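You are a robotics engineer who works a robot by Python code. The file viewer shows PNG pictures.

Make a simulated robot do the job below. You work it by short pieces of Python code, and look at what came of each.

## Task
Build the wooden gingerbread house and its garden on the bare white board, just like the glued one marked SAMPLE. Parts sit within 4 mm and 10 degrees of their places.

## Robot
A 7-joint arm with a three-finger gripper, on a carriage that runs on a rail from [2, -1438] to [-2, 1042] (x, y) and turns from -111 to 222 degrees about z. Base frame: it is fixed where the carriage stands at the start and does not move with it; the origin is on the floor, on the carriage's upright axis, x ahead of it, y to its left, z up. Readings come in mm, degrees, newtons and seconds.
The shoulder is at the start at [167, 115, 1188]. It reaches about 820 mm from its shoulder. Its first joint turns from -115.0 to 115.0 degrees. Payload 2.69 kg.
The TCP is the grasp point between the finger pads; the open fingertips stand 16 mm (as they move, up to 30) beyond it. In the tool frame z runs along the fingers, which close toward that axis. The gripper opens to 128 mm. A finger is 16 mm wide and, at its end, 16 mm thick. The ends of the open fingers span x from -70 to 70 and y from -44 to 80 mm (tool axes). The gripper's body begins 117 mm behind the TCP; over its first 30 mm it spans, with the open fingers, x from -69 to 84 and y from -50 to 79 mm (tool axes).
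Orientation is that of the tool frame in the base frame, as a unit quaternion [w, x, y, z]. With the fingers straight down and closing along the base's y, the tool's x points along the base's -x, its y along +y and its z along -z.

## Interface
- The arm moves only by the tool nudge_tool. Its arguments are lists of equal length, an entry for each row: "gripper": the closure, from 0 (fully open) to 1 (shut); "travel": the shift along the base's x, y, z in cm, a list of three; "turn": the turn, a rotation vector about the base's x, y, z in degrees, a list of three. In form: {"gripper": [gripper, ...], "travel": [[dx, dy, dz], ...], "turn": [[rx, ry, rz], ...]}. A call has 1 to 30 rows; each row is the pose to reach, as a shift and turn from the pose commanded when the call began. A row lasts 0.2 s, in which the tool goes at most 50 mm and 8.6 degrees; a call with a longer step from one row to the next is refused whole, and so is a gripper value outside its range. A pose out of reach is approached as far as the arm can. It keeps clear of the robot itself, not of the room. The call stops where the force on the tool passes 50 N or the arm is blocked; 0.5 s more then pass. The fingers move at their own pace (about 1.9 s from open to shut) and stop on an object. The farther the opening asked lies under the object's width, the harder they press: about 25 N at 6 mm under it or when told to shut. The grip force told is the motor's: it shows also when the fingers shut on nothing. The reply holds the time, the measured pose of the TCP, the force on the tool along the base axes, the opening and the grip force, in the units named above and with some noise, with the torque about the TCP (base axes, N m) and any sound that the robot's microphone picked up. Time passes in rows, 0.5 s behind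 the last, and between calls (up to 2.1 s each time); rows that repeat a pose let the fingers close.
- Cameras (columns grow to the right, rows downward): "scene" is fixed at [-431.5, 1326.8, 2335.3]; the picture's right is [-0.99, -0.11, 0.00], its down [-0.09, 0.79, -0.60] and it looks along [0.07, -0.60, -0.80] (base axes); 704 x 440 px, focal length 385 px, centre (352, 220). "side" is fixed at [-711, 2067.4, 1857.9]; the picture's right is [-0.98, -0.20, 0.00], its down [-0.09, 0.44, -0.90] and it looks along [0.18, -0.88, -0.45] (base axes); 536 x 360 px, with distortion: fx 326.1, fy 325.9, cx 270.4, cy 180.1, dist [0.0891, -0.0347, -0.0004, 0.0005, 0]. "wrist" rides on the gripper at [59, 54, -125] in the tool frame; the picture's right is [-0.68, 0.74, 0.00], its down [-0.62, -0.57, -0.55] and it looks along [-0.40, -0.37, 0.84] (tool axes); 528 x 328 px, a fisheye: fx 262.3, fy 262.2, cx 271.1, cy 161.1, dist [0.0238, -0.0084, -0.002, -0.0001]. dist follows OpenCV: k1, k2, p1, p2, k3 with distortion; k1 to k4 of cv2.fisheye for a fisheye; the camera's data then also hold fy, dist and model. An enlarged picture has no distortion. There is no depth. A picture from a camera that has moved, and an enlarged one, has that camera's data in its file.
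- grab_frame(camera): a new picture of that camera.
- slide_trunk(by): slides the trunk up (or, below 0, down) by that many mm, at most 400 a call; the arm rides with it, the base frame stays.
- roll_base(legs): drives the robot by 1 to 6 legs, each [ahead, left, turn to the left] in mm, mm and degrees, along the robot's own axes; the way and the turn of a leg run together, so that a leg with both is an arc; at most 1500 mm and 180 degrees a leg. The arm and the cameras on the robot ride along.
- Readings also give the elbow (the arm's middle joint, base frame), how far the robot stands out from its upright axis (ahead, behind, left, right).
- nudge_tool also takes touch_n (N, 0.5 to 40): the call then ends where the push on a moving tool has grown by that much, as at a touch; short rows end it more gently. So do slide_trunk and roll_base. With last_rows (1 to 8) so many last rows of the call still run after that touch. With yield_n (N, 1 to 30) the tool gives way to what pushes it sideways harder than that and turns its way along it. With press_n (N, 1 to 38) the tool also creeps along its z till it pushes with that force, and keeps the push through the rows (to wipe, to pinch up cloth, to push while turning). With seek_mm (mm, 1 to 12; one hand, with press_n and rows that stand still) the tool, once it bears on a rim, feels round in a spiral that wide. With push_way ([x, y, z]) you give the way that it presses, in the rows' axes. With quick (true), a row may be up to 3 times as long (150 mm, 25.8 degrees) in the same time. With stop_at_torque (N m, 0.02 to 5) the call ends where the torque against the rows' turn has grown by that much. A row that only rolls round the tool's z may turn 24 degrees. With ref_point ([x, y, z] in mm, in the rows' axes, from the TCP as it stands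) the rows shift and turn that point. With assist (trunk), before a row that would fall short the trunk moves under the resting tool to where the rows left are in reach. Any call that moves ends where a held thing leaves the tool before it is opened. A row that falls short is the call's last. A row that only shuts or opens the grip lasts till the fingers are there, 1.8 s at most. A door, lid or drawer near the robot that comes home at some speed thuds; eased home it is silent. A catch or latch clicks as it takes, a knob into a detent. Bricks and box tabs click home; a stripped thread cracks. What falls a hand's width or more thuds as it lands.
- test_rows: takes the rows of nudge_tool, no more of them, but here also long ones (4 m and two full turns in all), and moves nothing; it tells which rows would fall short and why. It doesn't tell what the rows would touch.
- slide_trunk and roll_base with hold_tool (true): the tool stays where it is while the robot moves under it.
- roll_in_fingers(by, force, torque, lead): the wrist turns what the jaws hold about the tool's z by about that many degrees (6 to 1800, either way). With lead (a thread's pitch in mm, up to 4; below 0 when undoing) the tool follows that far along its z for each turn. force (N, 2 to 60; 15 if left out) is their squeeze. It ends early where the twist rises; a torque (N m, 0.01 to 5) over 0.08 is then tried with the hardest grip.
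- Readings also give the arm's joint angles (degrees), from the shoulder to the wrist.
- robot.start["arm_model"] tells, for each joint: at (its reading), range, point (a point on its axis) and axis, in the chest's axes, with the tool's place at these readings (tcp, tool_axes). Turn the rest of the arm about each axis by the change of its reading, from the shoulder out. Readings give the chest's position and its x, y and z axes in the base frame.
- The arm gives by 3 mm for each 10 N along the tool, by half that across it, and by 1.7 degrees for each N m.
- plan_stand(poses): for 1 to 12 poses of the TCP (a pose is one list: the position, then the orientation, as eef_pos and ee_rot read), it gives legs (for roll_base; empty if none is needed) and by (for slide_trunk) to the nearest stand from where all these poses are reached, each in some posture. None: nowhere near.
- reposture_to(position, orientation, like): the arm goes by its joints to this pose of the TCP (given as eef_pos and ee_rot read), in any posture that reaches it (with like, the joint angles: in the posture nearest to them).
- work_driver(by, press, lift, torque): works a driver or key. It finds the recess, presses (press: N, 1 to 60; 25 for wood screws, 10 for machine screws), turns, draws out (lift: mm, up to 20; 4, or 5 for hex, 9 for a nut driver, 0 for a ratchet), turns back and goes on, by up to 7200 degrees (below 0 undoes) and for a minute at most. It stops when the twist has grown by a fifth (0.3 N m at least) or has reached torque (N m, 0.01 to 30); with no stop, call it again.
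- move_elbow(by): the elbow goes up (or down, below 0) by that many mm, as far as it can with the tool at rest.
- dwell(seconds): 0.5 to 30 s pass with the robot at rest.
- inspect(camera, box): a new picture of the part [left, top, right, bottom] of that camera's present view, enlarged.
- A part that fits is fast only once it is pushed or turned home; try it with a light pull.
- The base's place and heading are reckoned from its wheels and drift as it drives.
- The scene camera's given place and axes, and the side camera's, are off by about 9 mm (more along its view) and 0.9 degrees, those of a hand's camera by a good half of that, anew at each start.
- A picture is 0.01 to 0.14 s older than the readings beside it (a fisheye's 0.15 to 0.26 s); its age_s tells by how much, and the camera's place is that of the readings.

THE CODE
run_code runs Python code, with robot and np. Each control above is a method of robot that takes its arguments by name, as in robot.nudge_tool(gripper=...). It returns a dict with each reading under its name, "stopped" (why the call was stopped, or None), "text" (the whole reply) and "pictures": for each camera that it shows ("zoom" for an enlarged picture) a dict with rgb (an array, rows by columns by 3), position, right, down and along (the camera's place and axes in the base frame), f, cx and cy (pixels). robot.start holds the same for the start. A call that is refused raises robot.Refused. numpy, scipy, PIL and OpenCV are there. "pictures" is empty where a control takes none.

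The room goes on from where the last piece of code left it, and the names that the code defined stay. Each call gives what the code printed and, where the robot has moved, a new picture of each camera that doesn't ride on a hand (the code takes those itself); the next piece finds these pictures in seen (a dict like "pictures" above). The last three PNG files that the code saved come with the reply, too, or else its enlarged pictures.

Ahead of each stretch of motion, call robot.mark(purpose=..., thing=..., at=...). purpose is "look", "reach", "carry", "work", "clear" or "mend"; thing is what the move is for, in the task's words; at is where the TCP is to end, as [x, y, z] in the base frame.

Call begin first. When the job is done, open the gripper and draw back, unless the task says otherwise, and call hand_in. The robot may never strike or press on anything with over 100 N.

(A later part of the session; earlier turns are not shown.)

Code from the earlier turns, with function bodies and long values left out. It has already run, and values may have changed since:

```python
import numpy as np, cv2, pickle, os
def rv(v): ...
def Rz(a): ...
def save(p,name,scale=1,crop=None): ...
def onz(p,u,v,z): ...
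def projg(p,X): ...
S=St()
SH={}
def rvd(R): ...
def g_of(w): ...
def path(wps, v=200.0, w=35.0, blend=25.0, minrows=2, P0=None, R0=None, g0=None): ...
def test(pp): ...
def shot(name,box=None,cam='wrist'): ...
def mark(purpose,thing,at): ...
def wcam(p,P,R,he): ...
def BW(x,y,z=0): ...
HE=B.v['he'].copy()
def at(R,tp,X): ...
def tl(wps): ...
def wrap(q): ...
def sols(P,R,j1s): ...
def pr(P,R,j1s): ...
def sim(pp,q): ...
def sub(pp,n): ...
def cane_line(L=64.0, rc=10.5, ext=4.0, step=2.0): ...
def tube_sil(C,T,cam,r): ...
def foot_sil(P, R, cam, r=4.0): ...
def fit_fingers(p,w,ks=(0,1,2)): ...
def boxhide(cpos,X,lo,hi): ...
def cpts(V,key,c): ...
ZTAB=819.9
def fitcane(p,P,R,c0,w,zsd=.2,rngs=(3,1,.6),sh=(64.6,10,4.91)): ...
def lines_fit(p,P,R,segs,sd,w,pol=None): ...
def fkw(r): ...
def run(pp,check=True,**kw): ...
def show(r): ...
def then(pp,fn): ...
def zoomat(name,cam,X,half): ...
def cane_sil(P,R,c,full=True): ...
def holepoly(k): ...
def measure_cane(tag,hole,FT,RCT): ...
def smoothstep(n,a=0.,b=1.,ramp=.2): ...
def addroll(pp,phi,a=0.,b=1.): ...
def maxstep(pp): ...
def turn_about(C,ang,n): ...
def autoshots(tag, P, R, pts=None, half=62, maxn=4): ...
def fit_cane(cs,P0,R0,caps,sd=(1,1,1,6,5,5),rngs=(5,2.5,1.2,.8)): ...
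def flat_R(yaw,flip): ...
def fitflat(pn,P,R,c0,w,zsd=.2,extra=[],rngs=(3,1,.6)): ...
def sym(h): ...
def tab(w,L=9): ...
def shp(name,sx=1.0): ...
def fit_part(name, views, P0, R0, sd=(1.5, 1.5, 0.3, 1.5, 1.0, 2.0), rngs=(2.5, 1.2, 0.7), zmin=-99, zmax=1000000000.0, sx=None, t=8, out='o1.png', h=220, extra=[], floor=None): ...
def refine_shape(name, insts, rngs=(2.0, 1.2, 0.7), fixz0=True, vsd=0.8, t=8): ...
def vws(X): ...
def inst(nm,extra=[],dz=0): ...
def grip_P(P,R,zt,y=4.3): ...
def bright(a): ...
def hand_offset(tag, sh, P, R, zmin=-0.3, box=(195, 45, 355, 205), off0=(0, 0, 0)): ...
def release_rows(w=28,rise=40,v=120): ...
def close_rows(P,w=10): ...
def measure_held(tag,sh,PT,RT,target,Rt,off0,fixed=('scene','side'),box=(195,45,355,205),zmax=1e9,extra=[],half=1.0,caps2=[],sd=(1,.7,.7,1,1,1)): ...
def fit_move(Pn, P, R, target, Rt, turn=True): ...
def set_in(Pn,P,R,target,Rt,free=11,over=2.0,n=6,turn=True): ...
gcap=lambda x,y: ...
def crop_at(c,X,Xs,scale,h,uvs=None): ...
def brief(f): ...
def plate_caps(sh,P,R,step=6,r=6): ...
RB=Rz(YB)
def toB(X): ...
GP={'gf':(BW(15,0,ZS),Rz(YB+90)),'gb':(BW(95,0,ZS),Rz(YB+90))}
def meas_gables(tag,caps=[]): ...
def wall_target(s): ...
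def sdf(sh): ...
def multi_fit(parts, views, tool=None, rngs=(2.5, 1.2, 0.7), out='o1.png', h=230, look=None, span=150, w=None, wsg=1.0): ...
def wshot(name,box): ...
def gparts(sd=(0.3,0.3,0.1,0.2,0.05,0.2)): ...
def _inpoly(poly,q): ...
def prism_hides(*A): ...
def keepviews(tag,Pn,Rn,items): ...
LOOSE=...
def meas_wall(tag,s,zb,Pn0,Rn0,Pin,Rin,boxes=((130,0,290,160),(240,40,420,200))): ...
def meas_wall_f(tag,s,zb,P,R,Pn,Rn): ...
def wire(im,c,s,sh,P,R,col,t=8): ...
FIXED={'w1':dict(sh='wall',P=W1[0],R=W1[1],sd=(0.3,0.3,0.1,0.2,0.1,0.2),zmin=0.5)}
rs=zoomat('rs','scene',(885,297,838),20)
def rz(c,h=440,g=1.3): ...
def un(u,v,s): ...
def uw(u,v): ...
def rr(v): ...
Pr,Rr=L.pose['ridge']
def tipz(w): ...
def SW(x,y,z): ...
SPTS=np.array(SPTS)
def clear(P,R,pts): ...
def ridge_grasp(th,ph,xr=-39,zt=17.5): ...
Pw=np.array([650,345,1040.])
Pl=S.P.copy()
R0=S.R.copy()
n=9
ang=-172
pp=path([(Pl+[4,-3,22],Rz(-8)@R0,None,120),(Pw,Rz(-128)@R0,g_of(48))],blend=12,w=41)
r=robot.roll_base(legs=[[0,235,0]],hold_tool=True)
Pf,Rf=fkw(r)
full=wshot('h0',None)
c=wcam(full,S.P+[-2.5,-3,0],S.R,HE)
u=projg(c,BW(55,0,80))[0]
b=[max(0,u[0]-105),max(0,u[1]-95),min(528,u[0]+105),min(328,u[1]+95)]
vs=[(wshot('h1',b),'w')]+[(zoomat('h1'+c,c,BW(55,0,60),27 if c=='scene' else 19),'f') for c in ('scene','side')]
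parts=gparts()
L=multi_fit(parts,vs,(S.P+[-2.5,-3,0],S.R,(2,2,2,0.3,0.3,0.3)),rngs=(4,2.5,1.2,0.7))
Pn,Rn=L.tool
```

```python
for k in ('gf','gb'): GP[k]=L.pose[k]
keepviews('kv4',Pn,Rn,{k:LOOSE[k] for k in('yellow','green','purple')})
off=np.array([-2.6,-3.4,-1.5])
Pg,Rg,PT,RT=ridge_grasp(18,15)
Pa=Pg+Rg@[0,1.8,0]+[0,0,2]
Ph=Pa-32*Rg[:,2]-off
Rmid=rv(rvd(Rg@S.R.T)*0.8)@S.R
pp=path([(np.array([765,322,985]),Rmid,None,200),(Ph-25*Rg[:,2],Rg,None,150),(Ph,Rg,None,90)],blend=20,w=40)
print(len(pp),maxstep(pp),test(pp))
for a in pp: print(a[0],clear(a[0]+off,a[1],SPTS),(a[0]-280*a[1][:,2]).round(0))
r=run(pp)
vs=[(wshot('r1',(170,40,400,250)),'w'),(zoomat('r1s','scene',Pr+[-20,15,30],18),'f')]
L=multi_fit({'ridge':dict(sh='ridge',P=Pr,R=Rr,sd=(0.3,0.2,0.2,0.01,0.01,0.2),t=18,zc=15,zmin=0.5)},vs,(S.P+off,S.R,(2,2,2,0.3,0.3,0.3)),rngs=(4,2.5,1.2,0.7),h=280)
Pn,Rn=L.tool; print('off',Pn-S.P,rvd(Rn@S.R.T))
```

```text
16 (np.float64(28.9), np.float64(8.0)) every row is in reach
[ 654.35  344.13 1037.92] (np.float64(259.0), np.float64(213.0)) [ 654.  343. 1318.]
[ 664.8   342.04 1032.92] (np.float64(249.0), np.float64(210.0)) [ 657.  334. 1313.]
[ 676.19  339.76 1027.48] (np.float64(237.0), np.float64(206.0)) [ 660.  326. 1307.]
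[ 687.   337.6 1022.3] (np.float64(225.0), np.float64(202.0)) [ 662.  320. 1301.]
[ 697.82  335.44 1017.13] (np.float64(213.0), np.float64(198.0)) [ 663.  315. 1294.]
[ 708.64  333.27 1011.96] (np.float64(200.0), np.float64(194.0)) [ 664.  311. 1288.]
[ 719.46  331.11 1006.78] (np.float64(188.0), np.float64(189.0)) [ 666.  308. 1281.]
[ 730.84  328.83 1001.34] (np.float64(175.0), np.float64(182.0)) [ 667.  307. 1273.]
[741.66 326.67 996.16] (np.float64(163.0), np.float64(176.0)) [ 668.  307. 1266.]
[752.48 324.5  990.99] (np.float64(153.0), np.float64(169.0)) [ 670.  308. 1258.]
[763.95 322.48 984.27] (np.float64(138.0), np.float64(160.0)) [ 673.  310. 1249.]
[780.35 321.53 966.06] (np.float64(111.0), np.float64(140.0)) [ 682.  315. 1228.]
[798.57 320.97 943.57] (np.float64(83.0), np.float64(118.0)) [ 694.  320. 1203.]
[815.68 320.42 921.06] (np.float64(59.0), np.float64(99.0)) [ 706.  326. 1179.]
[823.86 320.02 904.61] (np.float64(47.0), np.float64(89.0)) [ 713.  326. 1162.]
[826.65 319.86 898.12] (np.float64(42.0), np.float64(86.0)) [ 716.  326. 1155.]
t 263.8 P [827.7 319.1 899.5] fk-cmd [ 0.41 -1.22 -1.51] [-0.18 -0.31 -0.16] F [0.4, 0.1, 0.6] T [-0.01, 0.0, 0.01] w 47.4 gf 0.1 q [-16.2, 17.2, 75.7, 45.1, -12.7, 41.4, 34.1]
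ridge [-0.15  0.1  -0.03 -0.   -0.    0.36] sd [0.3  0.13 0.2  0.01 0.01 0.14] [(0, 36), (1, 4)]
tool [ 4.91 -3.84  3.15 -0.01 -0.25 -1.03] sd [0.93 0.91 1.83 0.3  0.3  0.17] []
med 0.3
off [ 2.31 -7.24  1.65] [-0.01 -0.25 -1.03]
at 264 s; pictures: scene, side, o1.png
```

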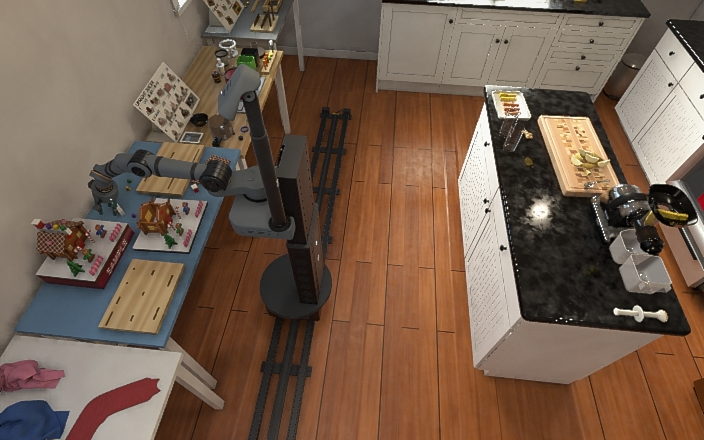

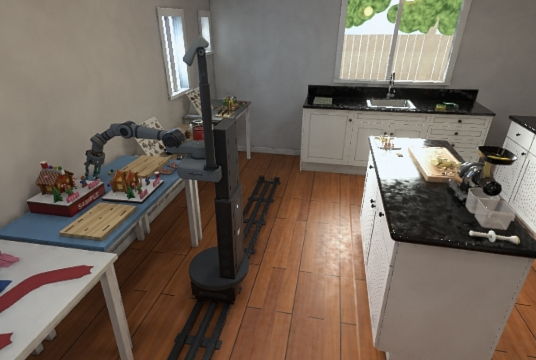

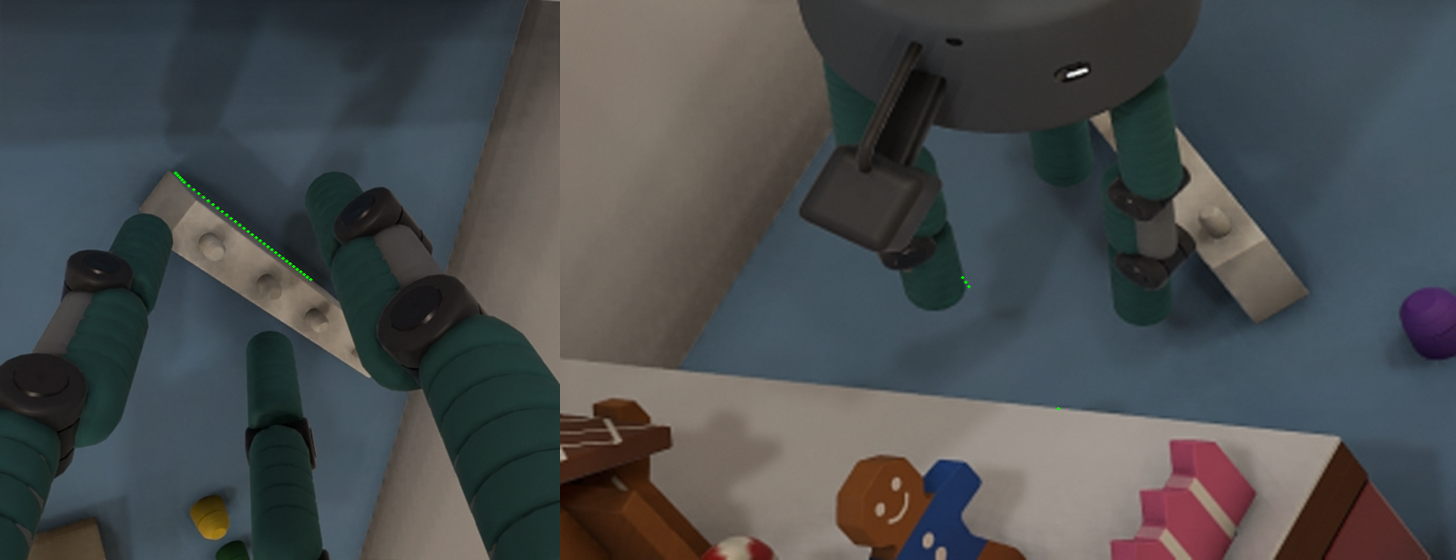

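```python
ims=[]
for c in (wcam(vs[0][0],S.P+off,S.R,HE),vs[1][0],rs):
    im=rz(c,440,1.2); s=440/c['rgb'].shape[0]
    wire(im,c,s,'ridge',Pr,Rr,(0,255,0),t=18); ims.append(im)
save(np.hstack(ims[:2]),'o1.png')
c=wcam(full,np.array([650,345,1040.])+[-2.4,-3.6,0.4],Rn,HE)
s2=zoomat('r2s','scene',(800,280,840),34); im=rz(s2,440,1.2); wire(im,s2,440/s2['rgb'].shape[0],'ridge',Pr,Rr,(0,255,0),t=18)
save(np.hstack([ims[2],im]),'o2.png')
print(r['text'])
save(wshot('r2',None),'o3.png',2)
```

```text
time: 263.8
eef_pos: [827.7, 319.1, 899.5]
ee_rot: [0.194, 0.369, 0.907, 0.065]
ft_force: [0.4, 0.1, 0.6]
wrist_torque: [-0.01, 0.0, 0.01]
width: 47.4
grip_force: 0.1
joint angles: [-16.2, 17.2, 75.7, 45.1, -12.7, 41.4, 34.1]
elbow: [497.3, 328.3, 1244.5]
joints allow a turn about the tool's z of: [150.0, -210.0]
trunk travel left (down, up): [-824.0, 166.0]
robot x, y, heading: [-0.8, 289.3, 0.1]
stands out: [871.0, 219.0, 966.0, 1935.0]
chest position: [0.2, 287.4, 1207.4]
chest axes: [[1.0, 0.0046, 0.0001], [-0.0046, 1.0, 0.0], [-0.0001, 0.0, 1.0]]
at 264 s; pictures: o1.png, o2.png, o3.png
```

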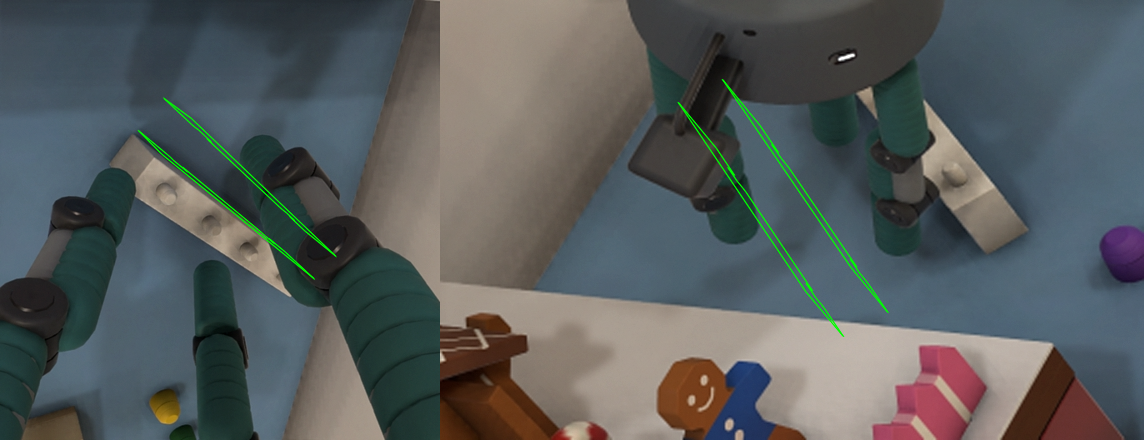

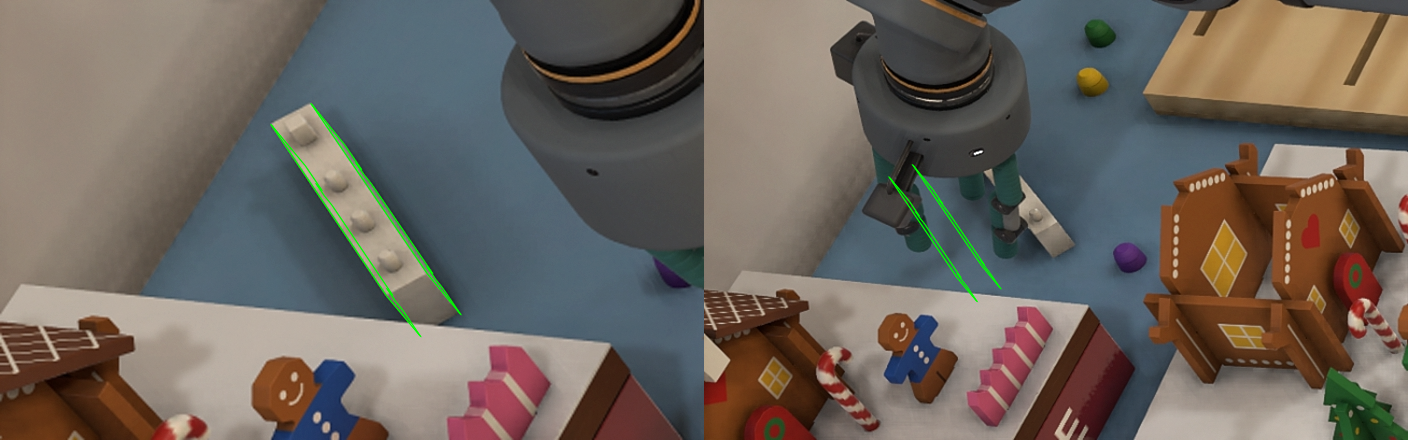

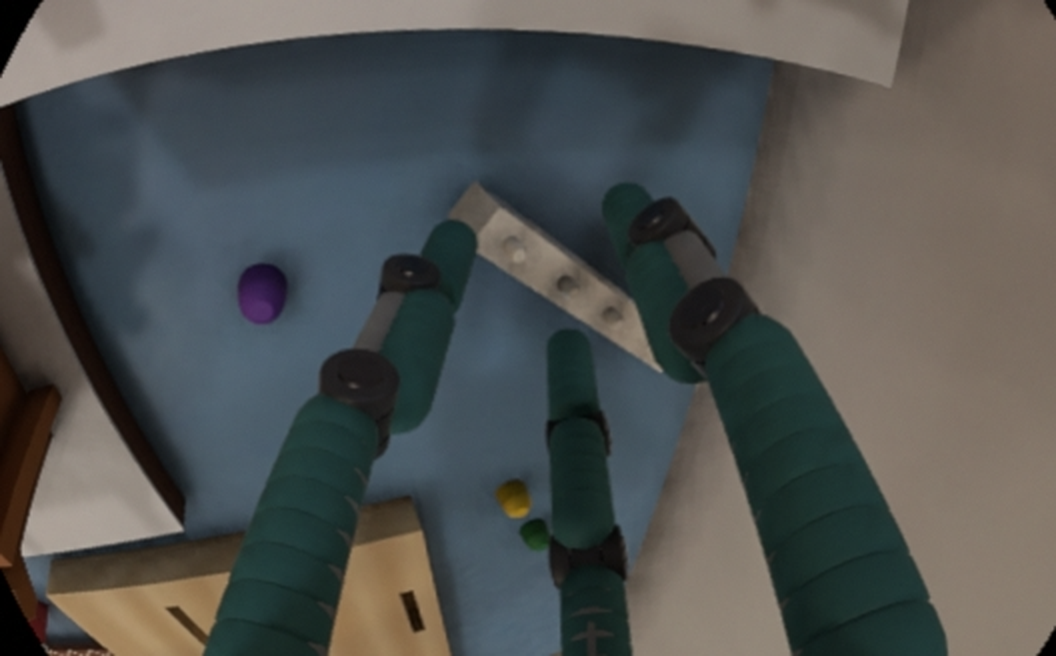

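```python
brief(wcam); brief(shot)
p=SH['r2']; c=wcam(p,S.P+off,S.R,HE)
print(p['position'],c['position'],p['along'],c['along'])
for k in('purple','yellow','green'): print(k,projg(c,np.array(LOOSE[k][0],float))[0]*2,projg(p,np.array(LOOSE[k][0],float))[0]*2)
for uv in((478,182),(447,213)): print('wrist',onz(c,uv[0]/2,uv[1]/2,ZTAB))
c=vs[1][0]
for uv in((990-440,253),(1028-440,230)): print('scene',onz(c,*uv,ZTAB))
print([Pr+Rr@[-65,y,0] for y in(9,-9)])
Ph0=np.array([650,345,1040.])+[-2.4,-3.6,0.4]; Rh0=rv([0.39,-0.29,0.35])@Rz(-128)@R0
c=wcam(SH['h0'],Ph0,Rh0,HE)
for uv in((487,361),(468,367)): print('h0',onz(c,uv[0]/2,uv[1]/2,ZTAB))
sd_=zoomat('r2d','side',(830,300,860),22); save(rz(sd_,500),'o1.png')
```

```text
wcam : '_f' p contains_op jif_true _img + NULL p call1 jif_not_none dict + NULL p call1 jump_forward dict + NULL p call1 =>q, R; RC0 @ rv + NULL he 3 None binary_slice call1 @ =>Rc, P; R np .array + NULL|self he None 3 binary_slice call1 @ + q 'position' =>; Rc .T unpack_sequence q 'right' =>; q 'down' =>; q 'along' =>; q return_value

shot : box jif_not_none robot .grab_frame + NULL|self cam ('camera',) call1 jump_forward robot .inspect + NULL|self cam, box get_iter b swap b_list0 swap get_iter for_iter =>b; int + NULL round + NULL b call1 call1 list_append jump_backward end_for pop_top swap =>b; ('camera', 'box') call2 =>r; dict + NULL r 'pictures' [] box jif_not_none cam jump_forward 'zoom' [] call1 =>p, cam; p 'cam' =>; S .stand p 'stand' =>; len + NULL S .log call1 1 - p 'pose' =>; np .array + NULL|self S .last 'eef_pos' [] float call2 p 'P' =>; q2R + NULL S .last 'ee_rot' [] call1 p 'R' =>; S .P .copy + NULL|self call0 p 'Pc' =>; S .R .copy + NULL|self call0 p 'Rc' =>; S .last 'width' [] p 'w' =>; p SH name =>; p return_value swap pop_top swap =>b; reraise

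[ 773.9  400.2 1009.4] [ 769.42  395.78 1005.54] [ 0.36 -0.57 -0.74] [ 0.36 -0.56 -0.75]
purple [259.06 300.47] [248.56 297.97]
yellow [518.37 504.21] [505.09 497.74]
green [540.75 540.63] [527.96 533.77]
wrist [827.69 328.51 819.9 ]
wrist [815.24 317.59 819.9 ]
scene [801.18 299.15 819.9 ]
scene [791.16 286.23 819.9 ]
[array([840.52, 345.53, 820.13]), array([828.53, 332.1 , 820.13])]
h0 [831.95 334.7  819.9 ]
h0 [841.16 320.42 819.9 ]
at 264 s; pictures: o1.png
```

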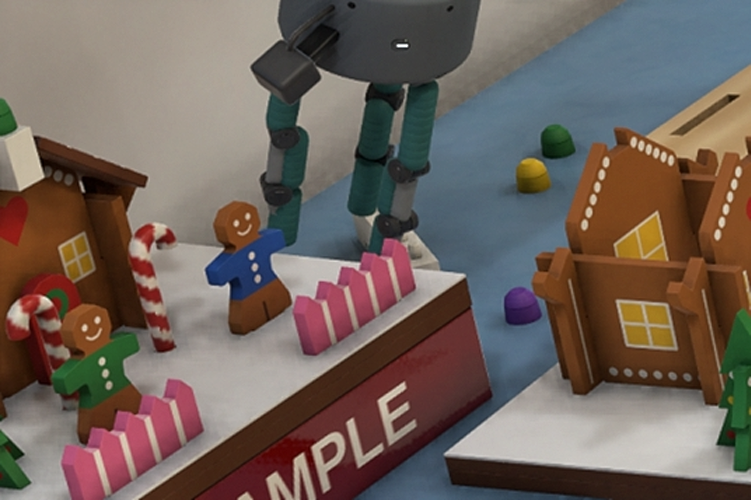

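```python
print({k:SH[k].get('age_s') for k in('r1','r1s','r2','r2s')})
r=robot.dwell(seconds=0.5); S.last=r; print(r['text'])
vs=[(wshot('r3',(130,40,400,280)),'w'),(zoomat('r3s','scene',(830,270,840),24),'f')]
ims=[]
for c in (wcam(vs[0][0],S.P+off,S.R,HE),vs[1][0]):
    im=rz(c,500,1.2); s=500/c['rgb'].shape[0]
    wire(im,c,s,'ridge',Pr,Rr,(0,255,0),t=18); ims.append(im)
save(np.hstack(ims),'o1.png')
```

```text
{'r1': 0.209, 'r1s': 0.074, 'r2': 0.209, 'r2s': 0.074}
time: 264.3
eef_pos: [827.7, 319.0, 899.5]
ee_rot: [0.195, 0.368, 0.907, 0.065]
ft_force: [0.7, 0.4, 0.6]
mean force: [-0.23, 0.21, -0.16]
wrist_torque: [0.01, 0.02, 0.03]
width: 47.4
grip_force: 0.1
joint angles: [-16.3, 17.4, 75.6, 45.2, -12.6, 41.2, 34.0]
elbow: [497.3, 328.3, 1244.5]
trunk travel left (down, up): [-824.0, 166.0]
robot x, y, heading: [-0.8, 289.3, 0.1]
stands out: [871.0, 219.0, 966.0, 1935.0]
chest position: [0.3, 287.4, 1207.4]
chest axes: [[1.0, 0.0046, 0.0], [-0.0046, 1.0, 0.0], [0.0, 0.0, 1.0]]
at 264 s; pictures: scene, side, o1.png
```

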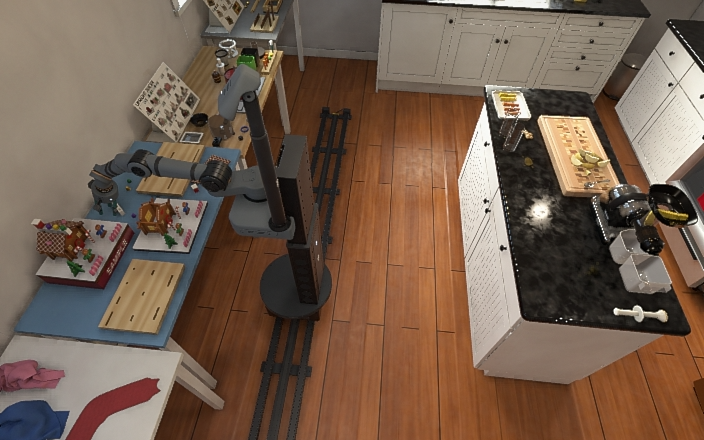

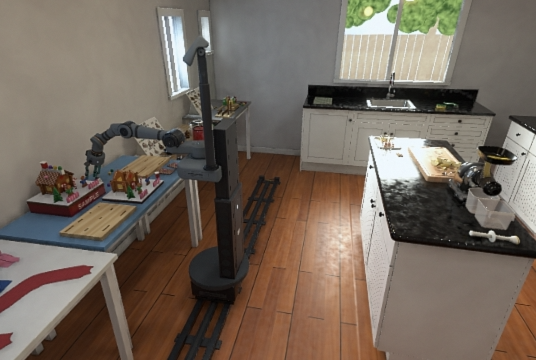

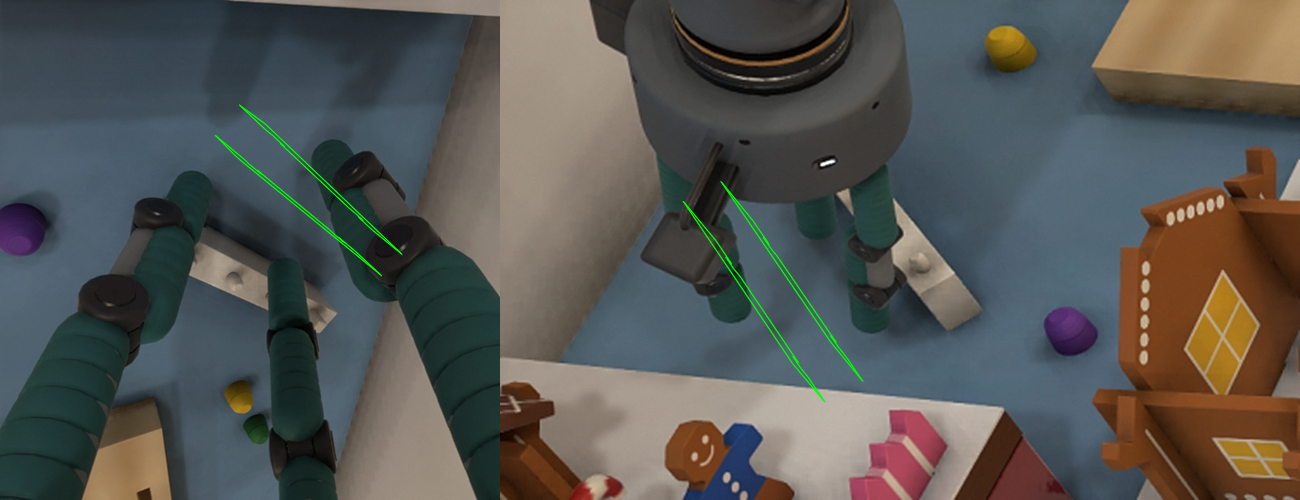

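```python
c=vs[1][0]; s=500/c['rgb'].shape[0]
a=onz(c,*un(950-500,330,s),ZTAB); b=onz(c,*un(983-500,311,s),ZTAB); print(a,b)
cw=wcam(vs[0][0],S.P+off,S.R,HE); sw=500/cw['rgb'].shape[0]
e=onz(cw,*un(319,332,sw),ZTAB+30); print(e)
m=(a+b)/2; d=b-a; yaw=np.degrees(np.arctan2(d[1],d[0]))+90; print(yaw)
yaw=np.degrees(np.arctan2(*(e-b)[1::-1])); print(yaw)
Rr2=Rz(yaw); Pr2=m+Rr2@[65,0,0]
vs2=[(wshot('r4',(170,130,350,250)),'w'),(zoomat('r4s','scene',Pr2+[-20,15,20],14),'f'),(zoomat('r4d','side',Pr2+[-20,15,30],10),'f')]
def body_caps_fix(): pass
L=multi_fit({'ridge':dict(sh='ridge',P=Pr2,R=Rr2,sd=(2,2,0.2,0.01,0.01,2),t=18,zc=15,zmin=0.5)},vs2[:2],(S.P+off,S.R,(1.5,1.5,1.5,0.3,0.3,0.3)),rngs=(3,2,1.2,0.7),h=250)
Pn,Rn=L.tool; print('off',Pn-S.P,rvd(Rn@S.R.T)); print(L.pose['ridge'][0],rvd(L.pose['ridge'][1]))
```

```text
[801.29 299.03 819.9 ] [790.86 286.48 819.9 ]
[886.49 209.55 849.9 ]
-39.73455850965732
-38.817168884185016
ridge [-1.62  0.03 -0.03 -0.    0.   -0.48] sd [1.32 0.05 0.2  0.01 0.01 0.07] [(0, 51), (1, 67)]
tool [ 0.82 -0.52  1.9  -0.1  -0.13  0.14] sd [0.91 1.02 0.97 0.26 0.24 0.14] []
med 0.1
off [-1.78 -3.92  0.4 ] [-0.1  -0.13  0.14]
[845.48 253.05 819.87] [ -0.    0.  -39.3]
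at 264 s; pictures: o1.png
```

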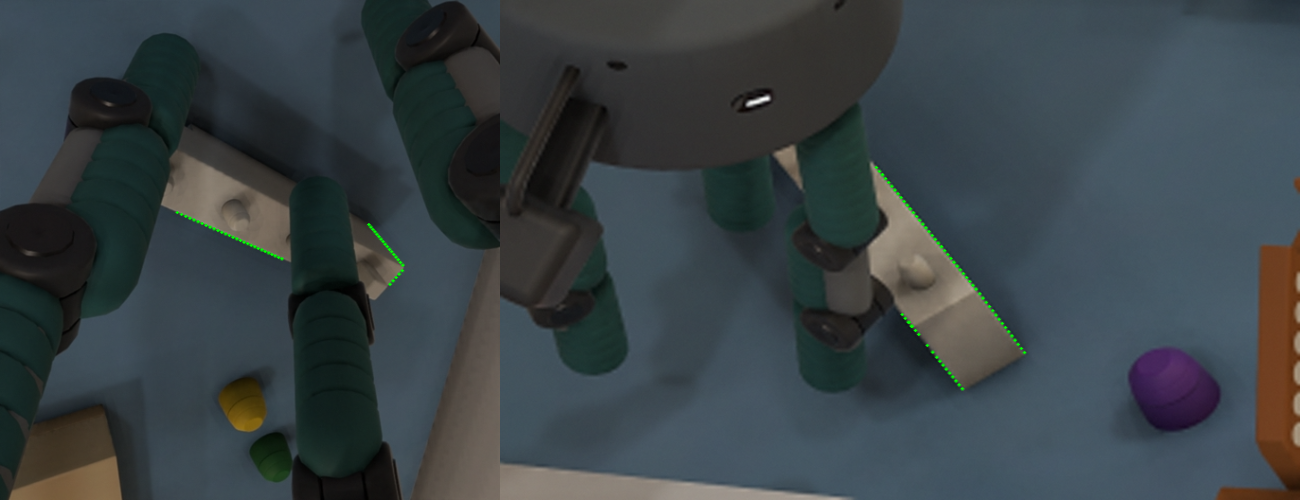

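```python
Rr=L.pose['ridge'][1]; Pr=L.pose['ridge'][0]; Pr=Pr+Rr@[(Rr.T@(m-Pr))[0]+65-0.2,0,0]; print(Pr)
off=np.array([-2.2,-3.8,-0.5])
Pg,Rg,PT,RT=ridge_grasp(15,7,-39,18.3)
print(Pg,Pg-280*Rg[:,2])
def tips(P,R,w):
    Rf=w/2+8.2
    return np.array([P+R@[Rf*np.cos(a),Rf*np.sin(a),tipz(w)] for a in np.radians([90,210,330])])
Pa=Pg+Rg@[0,-0.8,0]+[0,0,0.5]
Ph=Pa-36*Rg[:,2]-off
print('tips now',tips(S.P+off,S.R,48)[:,2]-ZTAB,'hover',tips(Ph+off,Rg,44)[:,2]-ZTAB)
print('open tips in ridge frame',(tips(Pa,Rg,44)-Pr)@Rr)
pp=path([(S.P+[-8,-6,18],None,None,100),(Ph+[1,4,8],Rg,g_of(44),120),(Ph,Rg,None,70)],blend=15)
print(len(pp),maxstep(pp),test(pp))
mark('reach','ridge',Pg-off)
r=run(pp)
vs=[(wshot('r5',(170,40,400,250)),'w'),(zoomat('r5s','scene',Pr+[-20,15,30],18),'f')]
L=multi_fit({'ridge':dict(sh='ridge',P=Pr,R=Rr,sd=(0.3,0.2,0.2,0.01,0.01,0.2),t=18,zc=15,zmin=-0.5)},vs,(S.P+off,S.R,(1.5,1.5,1.5,0.3,0.3,0.3)),rngs=(3,2,1.2,0.7),h=280)
Pn,Rn=L.tool; print('off',Pn-S.P,rvd(Rn@S.R.T))
```

```text
[846.58 252.15 819.87]
[803.34 272.85 866.46] [ 726.39  293.24 1134.91]
tips now [58.9  54.73 38.08] hover [56.8  57.99 44.56]
open tips in ridge frame [[-38.91  21.3   22.31]
 [-13.65 -24.49  23.51]
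 [-64.17 -22.84  10.07]]
5 (np.float64(18.8), np.float64(4.3)) every row is in reach
t 265.7 P [795.4 275.7 901.2] fk-cmd [-0.73 -3.06 -2.17] [-0.24 -0.36 -0.2 ] F [-0.9, 0.4, -0.2] T [0.02, -0.03, -0.01] w 44.1 gf 0.0 q [-12.7, 15.9, 73.2, 47.1, -18.5, 50.4, 27.4]
ridge [-0.17  0.07 -0.09 -0.   -0.   -0.09] sd [0.19 0.03 0.17 0.01 0.01 0.05] [(0, 64), (1, 86)]
tool [ 0.27 -0.76  0.62 -0.08 -0.01  0.33] sd [0.31 0.49 0.85 0.24 0.24 0.12] []
med 0.14
off [-1.93 -4.56  0.12] [-0.08 -0.01  0.33]
at 266 s; pictures: scene, side, o1.png
```

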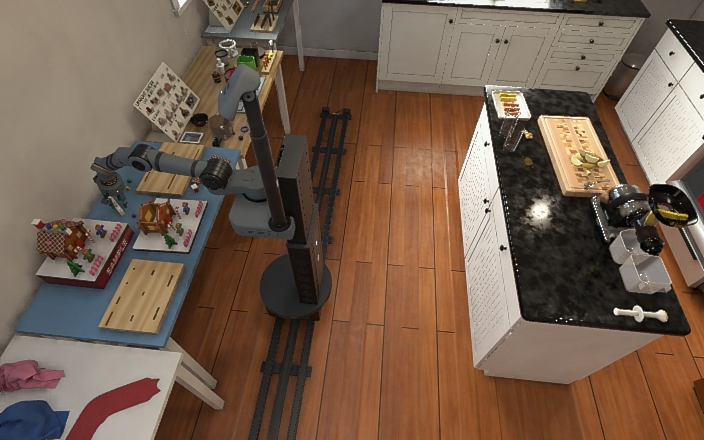

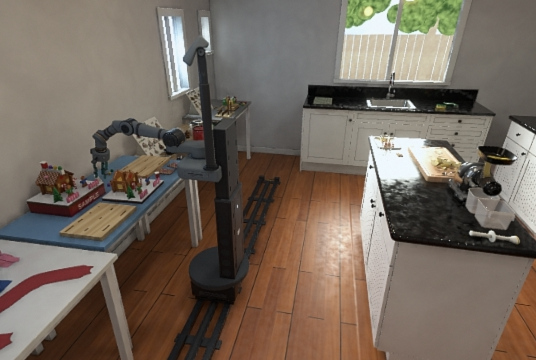

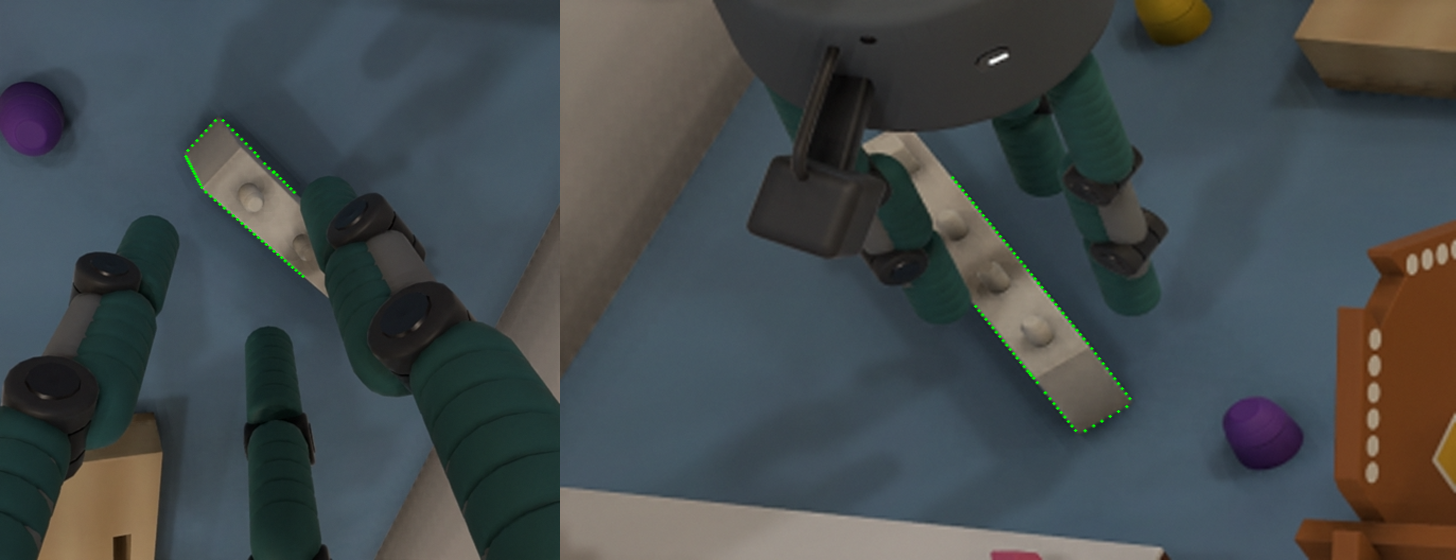

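```python
off=np.array([-1.9,-4.4,0.3])
Pg,Rg,PT,RT=ridge_grasp(15,7,-38.5,17.6)
Rc=Rz(-0.3)@Rg
Pa=Pg+Rg@[0,-1.2,0]+[0,0,0.3]-off; Pgc=Pg-off
pp=path([(Pa,Rc,None,70)],blend=15)+[((Pa+Pgc)/2,Rc,g_of(36)),(Pgc,Rc,g_of(30)),(Pgc,Rc,g_of(23)),(Pgc,Rc,g_of(23))]
print(test(pp))
r=run(pp)
vs=[(wshot('r6',(170,40,400,250)),'w'),(zoomat('r6s','scene',Pr+[-20,15,20],16),'f')]
L=multi_fit({'ridge':dict(sh='ridge',P=PT,R=RT,sd=(1.5,0.5,1.5,0.7,1,0.7),t=18,zc=15,zmin=-0.5,held=True)},vs,(S.P+off,Rg,(1,1,1,0.3,0.3,0.3)),rngs=(3,2,1.2,0.7),h=280)
Pn,Rn=L.tool; P,R=L.pose['ridge']; print('off',Pn-S.P,rvd(Rn@S.R.T)); print('tips in ridge frame',(tips(Pn,Rn,29)-P)@R, 'tilt',rvd(Rr.T@R))
```

```text
every row is in reach
t 273.3 P [805.  273.7 866.4] fk-cmd [-1.17 -1.74 -0.5 ] [-0.26 -0.41 -0.16] F [0.2, -0.3, -0.1] T [0.02, 0.0, -0.04] w 28.9 gf 19.7 q [-8.9, 10.9, 81.9, 36.1, -19.7, 53.2, 28.1]
   >> mean force: [0.09, -0.18, -0.2]
ridge [ 0.32 -0.12 -1.04 -0.86  0.16 -0.43] sd [0.25 0.21 0.62 0.24 0.39 0.16] [(0, 55), (1, 50)]
tool [-1.   -1.21  0.14 -0.06  0.05 -0.19] sd [0.6  0.48 0.71 0.26 0.27 0.17] []
med 0.14
off [-2.9  -5.61  0.44] [-0.06  0.05  0.11]
tips in ridge frame [[-39.    16.57  18.79]
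 [-19.77 -17.41  23.42]
 [-57.72 -17.54  13.14]] tilt [ 6.06  0.17 -0.61]
at 273 s; pictures: scene, side, o1.png
```

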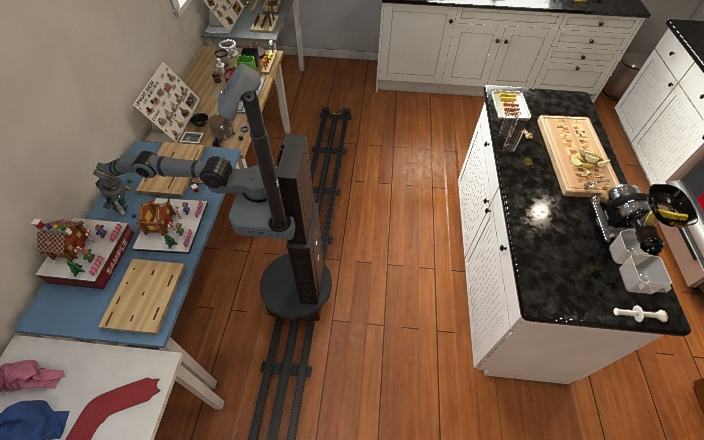

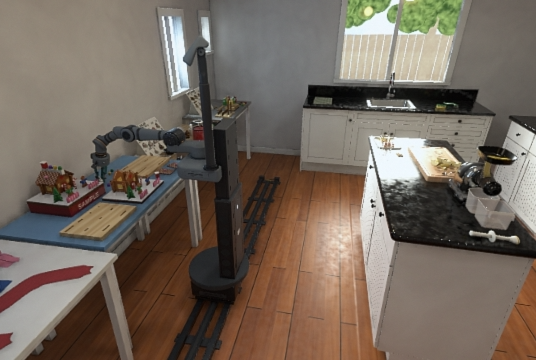

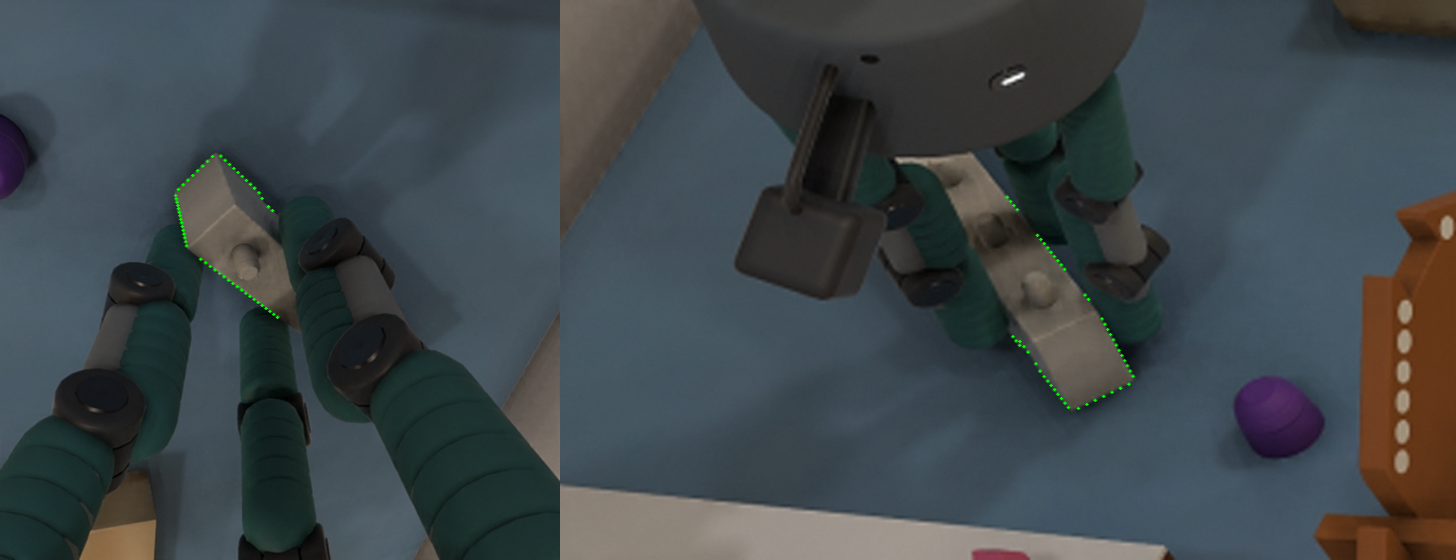

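```python
PT,RT=Rn.T@(P-Pn),RT
def ridge_target():
    a=GP['gf'][0]+GP['gf'][1]@[0,0,117.7]; b=GP['gb'][0]+GP['gb'][1]@[0,0,117.7]
    return (a+b)/2-[0,0,6],Rz(np.degrees(np.arctan2(*(b-a)[1::-1])))
target,Rt=ridge_target(); print(toB(target),rvd(Rt))
off2=np.array([-2.3,-4.0,0.5])
Rh=Rz(-0.25)@Rt@RT.T
Ph=target+[0,0,23]-(Rt@RT.T)@PT-off2
P0=S.P.copy(); R0=S.R.copy()
Rm=lambda f: rv(rvd(Rh@R0.T)*f)@R0
wps=[(P0+[-5,0,22],None,None,70),(np.array([735,290,985]),Rm(0.45),None,200),(np.array([660,315,Ph[2]+26]),Rm(0.9),None,200),(Ph+[18,0,22],Rh,None,200),(Ph,Rh,None,70)]
pp=path(wps,blend=22,w=35)
print(len(pp),maxstep(pp),test(pp))
for a in pp:
    Q=a[0]+off2+a[1]@PT; Rq=a[1]@RT
    print(a[0].round(0),'front bottom',toB(Q+Rq@[-65,0,0]).round(0),'rear',toB(Q+Rq@[65,0,0]).round(0),clear(a[0]+off2,a[1],SPTS))
```

```text
[ 55.07   0.27 112.46] [0.  0.  2.5]
14 (np.float64(38.5), np.float64(6.7)) every row is in reach
[805. 277. 870.] front bottom [263. -49. -14.] rear [ 361. -135.  -14.] (np.float64(57.0), np.float64(93.0))
[801. 277. 883.] front bottom [260. -49.  -2.] rear [ 357. -135.   -2.] (np.float64(64.0), np.float64(104.0))
[789. 279. 904.] front bottom [247. -47.  20.] rear [ 349. -127.   20.] (np.float64(77.0), np.float64(115.0))
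[768. 283. 935.] front bottom [224. -44.  51.] rear [ 334. -113.   52.] (np.float64(101.0), np.float64(135.0))
[747. 288. 967.] front bottom [201. -41.  82.] rear [317. -98.  83.] (np.float64(132.0), np.float64(160.0))
[724. 294. 994.] front bottom [175. -36. 109.] rear [298. -80. 110.] (np.float64(164.0), np.float64(186.0))
[ 698.  303. 1016.] front bottom [148. -29. 131.] rear [274. -59. 132.] (np.float64(195.0), np.float64(210.0))
[ 672.  311. 1036.] front bottom [121. -22. 151.] rear [250. -39. 151.] (np.float64(226.0), np.float64(233.0))
[ 640.  318. 1045.] front bottom [ 88. -16. 160.] rear [218. -23. 161.] (np.float64(252.0), np.float64(251.0))
[ 602.  325. 1044.] front bottom [ 50.  -9. 159.] rear [180. -12. 159.] (np.float64(275.0), np.float64(262.0))
[ 567.  330. 1042.] front bottom [ 16.  -2. 157.] rear [146.  -3. 157.] (np.float64(298.0), np.float64(274.0))
[ 552.  332. 1034.] front bottom [  1.  -1. 149.] rear [131.  -0. 149.] (np.float64(303.0), np.float64(275.0))
[ 544.  332. 1024.] front bottom [ -7.  -0. 139.] rear [123.   0. 139.] (np.float64(303.0), np.float64(271.0))
[ 542.  332. 1021.] front bottom [-10.  -0. 135.] rear [120.   0. 135.] (np.float64(304.0), np.float64(270.0))
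at 273 s; pictures: scene, side
```

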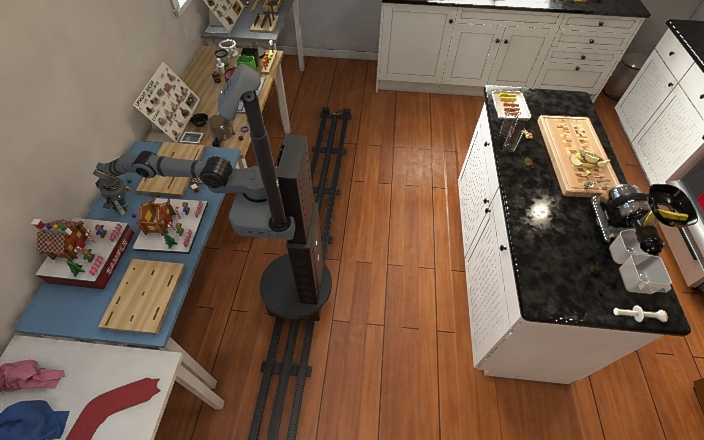

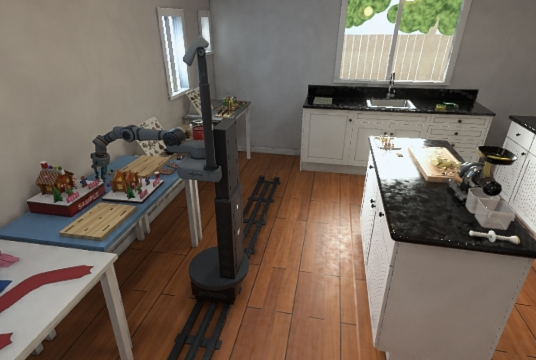

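```python
mark('carry','ridge',Ph-[0,0,23])
r=run(pp)
def house_parts():
    p_=gparts(); p_.update(FIXED); return p_
vs=[(wshot('r7',(170,40,400,250)),'w')]+[(zoomat('r7'+c,c,BW(55,0,115),22 if c=='scene' else 16),'f') for c in ('scene','side')]
parts=house_parts(); parts['ridge']=dict(sh='ridge',P=PT,R=RT,sd=(1.0,0.5,1.0,0.7,1,0.7),t=18,zc=15,held=True)
L=multi_fit(parts,vs,(S.P+off2,Rz(0.25)@S.R,(1.5,1.5,1.5,0.3,0.3,0.3)),rngs=(3.5,2,1.2,0.7),h=240)
Pn,Rn=L.tool; P,R=L.pose['ridge']; print('off',Pn-S.P,'to go',RB.T@(target-P),'turn',RB.T@rvd(Rt@R.T)); print('tips in ridge frame',(tips(Pn,Rn,29)-P)@R)
```

```text
t 276.6 P [ 541.6  327.2 1021.4] fk-cmd [-0.8  -3.22 -0.99] [ 0.3  -0.15 -0.  ] F [-0.1, 0.3, -0.9] T [-0.01, 0.06, 0.01] w 28.9 gf 19.1 q [-23.9, 30.3, 16.5, 132.2, 4.0, 19.1, -21.4]
gf [-0.09 -0.28 -0.17 -0.18  0.   -0.05] sd [0.08 0.11 0.06 0.07 0.03 0.03] [(0, 82), (1, 106), (2, 96)]
gb [ 0.05 -0.07  0.02 -0.1   0.02 -0.04] sd [0.09 0.12 0.07 0.07 0.04 0.04] [(0, 71), (1, 69), (2, 92)]
w1 [ 0.17  0.31  0.12  0.13 -0.14 -0.23] sd [0.13 0.17 0.09 0.12 0.07 0.09] [(0, 38), (1, 36), (2, 33)]
w2 [ 0.25 -0.28  0.47  0.12  0.07  0.07] sd [0.09 0.1  0.07 0.07 0.07 0.05] [(0, 52), (1, 80), (2, 49)]
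ridge [-0.42 -0.13 -0.92 -0.32  0.9  -0.72] sd [0.09 0.08 0.13 0.14 0.07 0.06] [(0, 56), (1, 106), (2, 100)]
tool [ 0.58 -0.49 -0.41 -0.14 -0.58  0.11] sd [0.1  0.09 0.11 0.04 0.05 0.04] []
med 0.38
off [-1.72 -4.49  0.09] to go [ -0.61   0.68 -22.11] turn [ 0.49 -0.33  0.61]
tips in ridge frame [[-38.93  16.68  19.05]
 [-19.59 -17.16  24.25]
 [-57.4  -17.58  13.47]]
at 277 s; pictures: scene, side, o1.png
```

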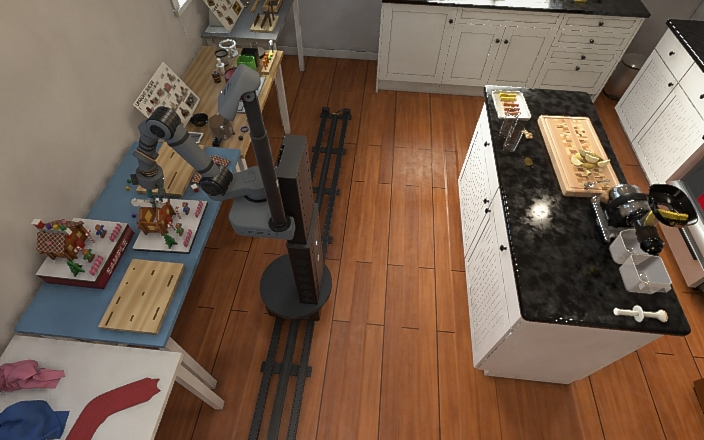

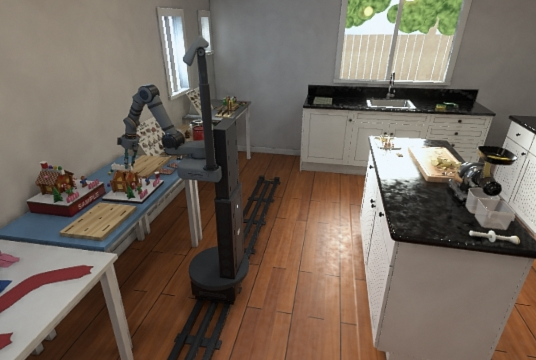

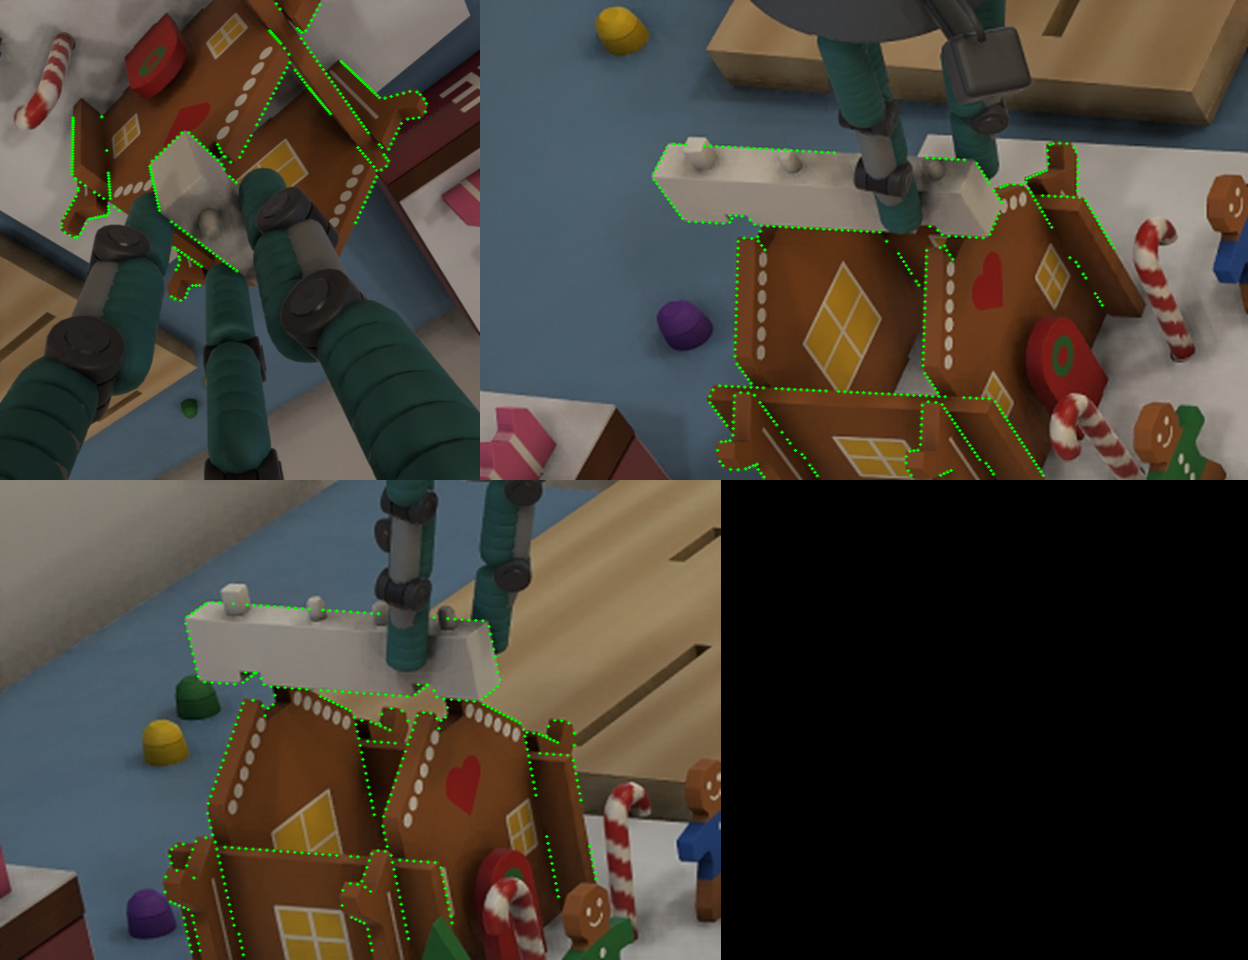

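```python
Pc0=S.P.copy(); Rc0=S.R.copy()
r=set_in(Pn,P,R,target,Rt,free=17.5,turn=[0.6,1,1],n=4,over=2.0)
d=S.P-Pc0
vs=[(zoomat('r8'+c,c,BW(55,0,115),20 if c=='scene' else 14),'f') for c in ('scene','side')]
parts=house_parts(); parts['ridge']=dict(sh='ridge',P=target,R=Rt,sd=(1.0,1,2.0,0.7,1,0.7),t=18,zc=15)
L=multi_fit(parts,vs,(Pn+d,S.R@Rc0.T@Rn,[1e-3]*6),rngs=(3.5,2,1.2,0.7),h=260)
P2,R2=L.pose['ridge']; print('to go',RB.T@(target-P2),'turn',RB.T@rvd(Rt@R2.T))
```

```text
t 279.1 P [ 540.   328.8 1000.5] fk-cmd [-0.39 -1.58  1.24] [ 0.03 -0.49  0.  ] F [0.8, -0.3, 2.9] T [0.02, 0.02, -0.07] w 28.9 gf 18.6 q [-22.3, 27.8, 19.9, 135.2, 12.4, 11.1, -25.6]
end above the aim by -0.76
gf [ 0.33 -0.23 -0.04 -0.05  0.01  0.01] sd [0.1  0.13 0.08 0.08 0.04 0.03] [(0, 95), (1, 88)]
gb [ 0.07 -0.18 -0.01 -0.05 -0.02  0.05] sd [0.11 0.13 0.09 0.08 0.04 0.05] [(0, 67), (1, 73)]
w1 [ 0.21  0.44  0.1   0.17 -0.19 -0.22] sd [0.14 0.19 0.09 0.13 0.08 0.13] [(0, 32), (1, 31)]
w2 [ 0.42 -0.32  0.39 -0.01  0.09  0.1 ] sd [0.11 0.18 0.07 0.14 0.07 0.06] [(0, 69), (1, 48)]
ridge [-0.19  0.37  0.07 -0.38 -0.31 -0.01] sd [0.08 0.09 0.08 0.21 0.06 0.05] [(0, 108), (1, 94)]
tool [0. 0. 0. 0. 0. 0.] sd [0. 0. 0. 0. 0. 0.] []
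med 0.38
to go [ 0.2  -0.36 -0.07] turn [0.38 0.31 0.01]
at 279 s; pictures: scene, side, o1.png
```

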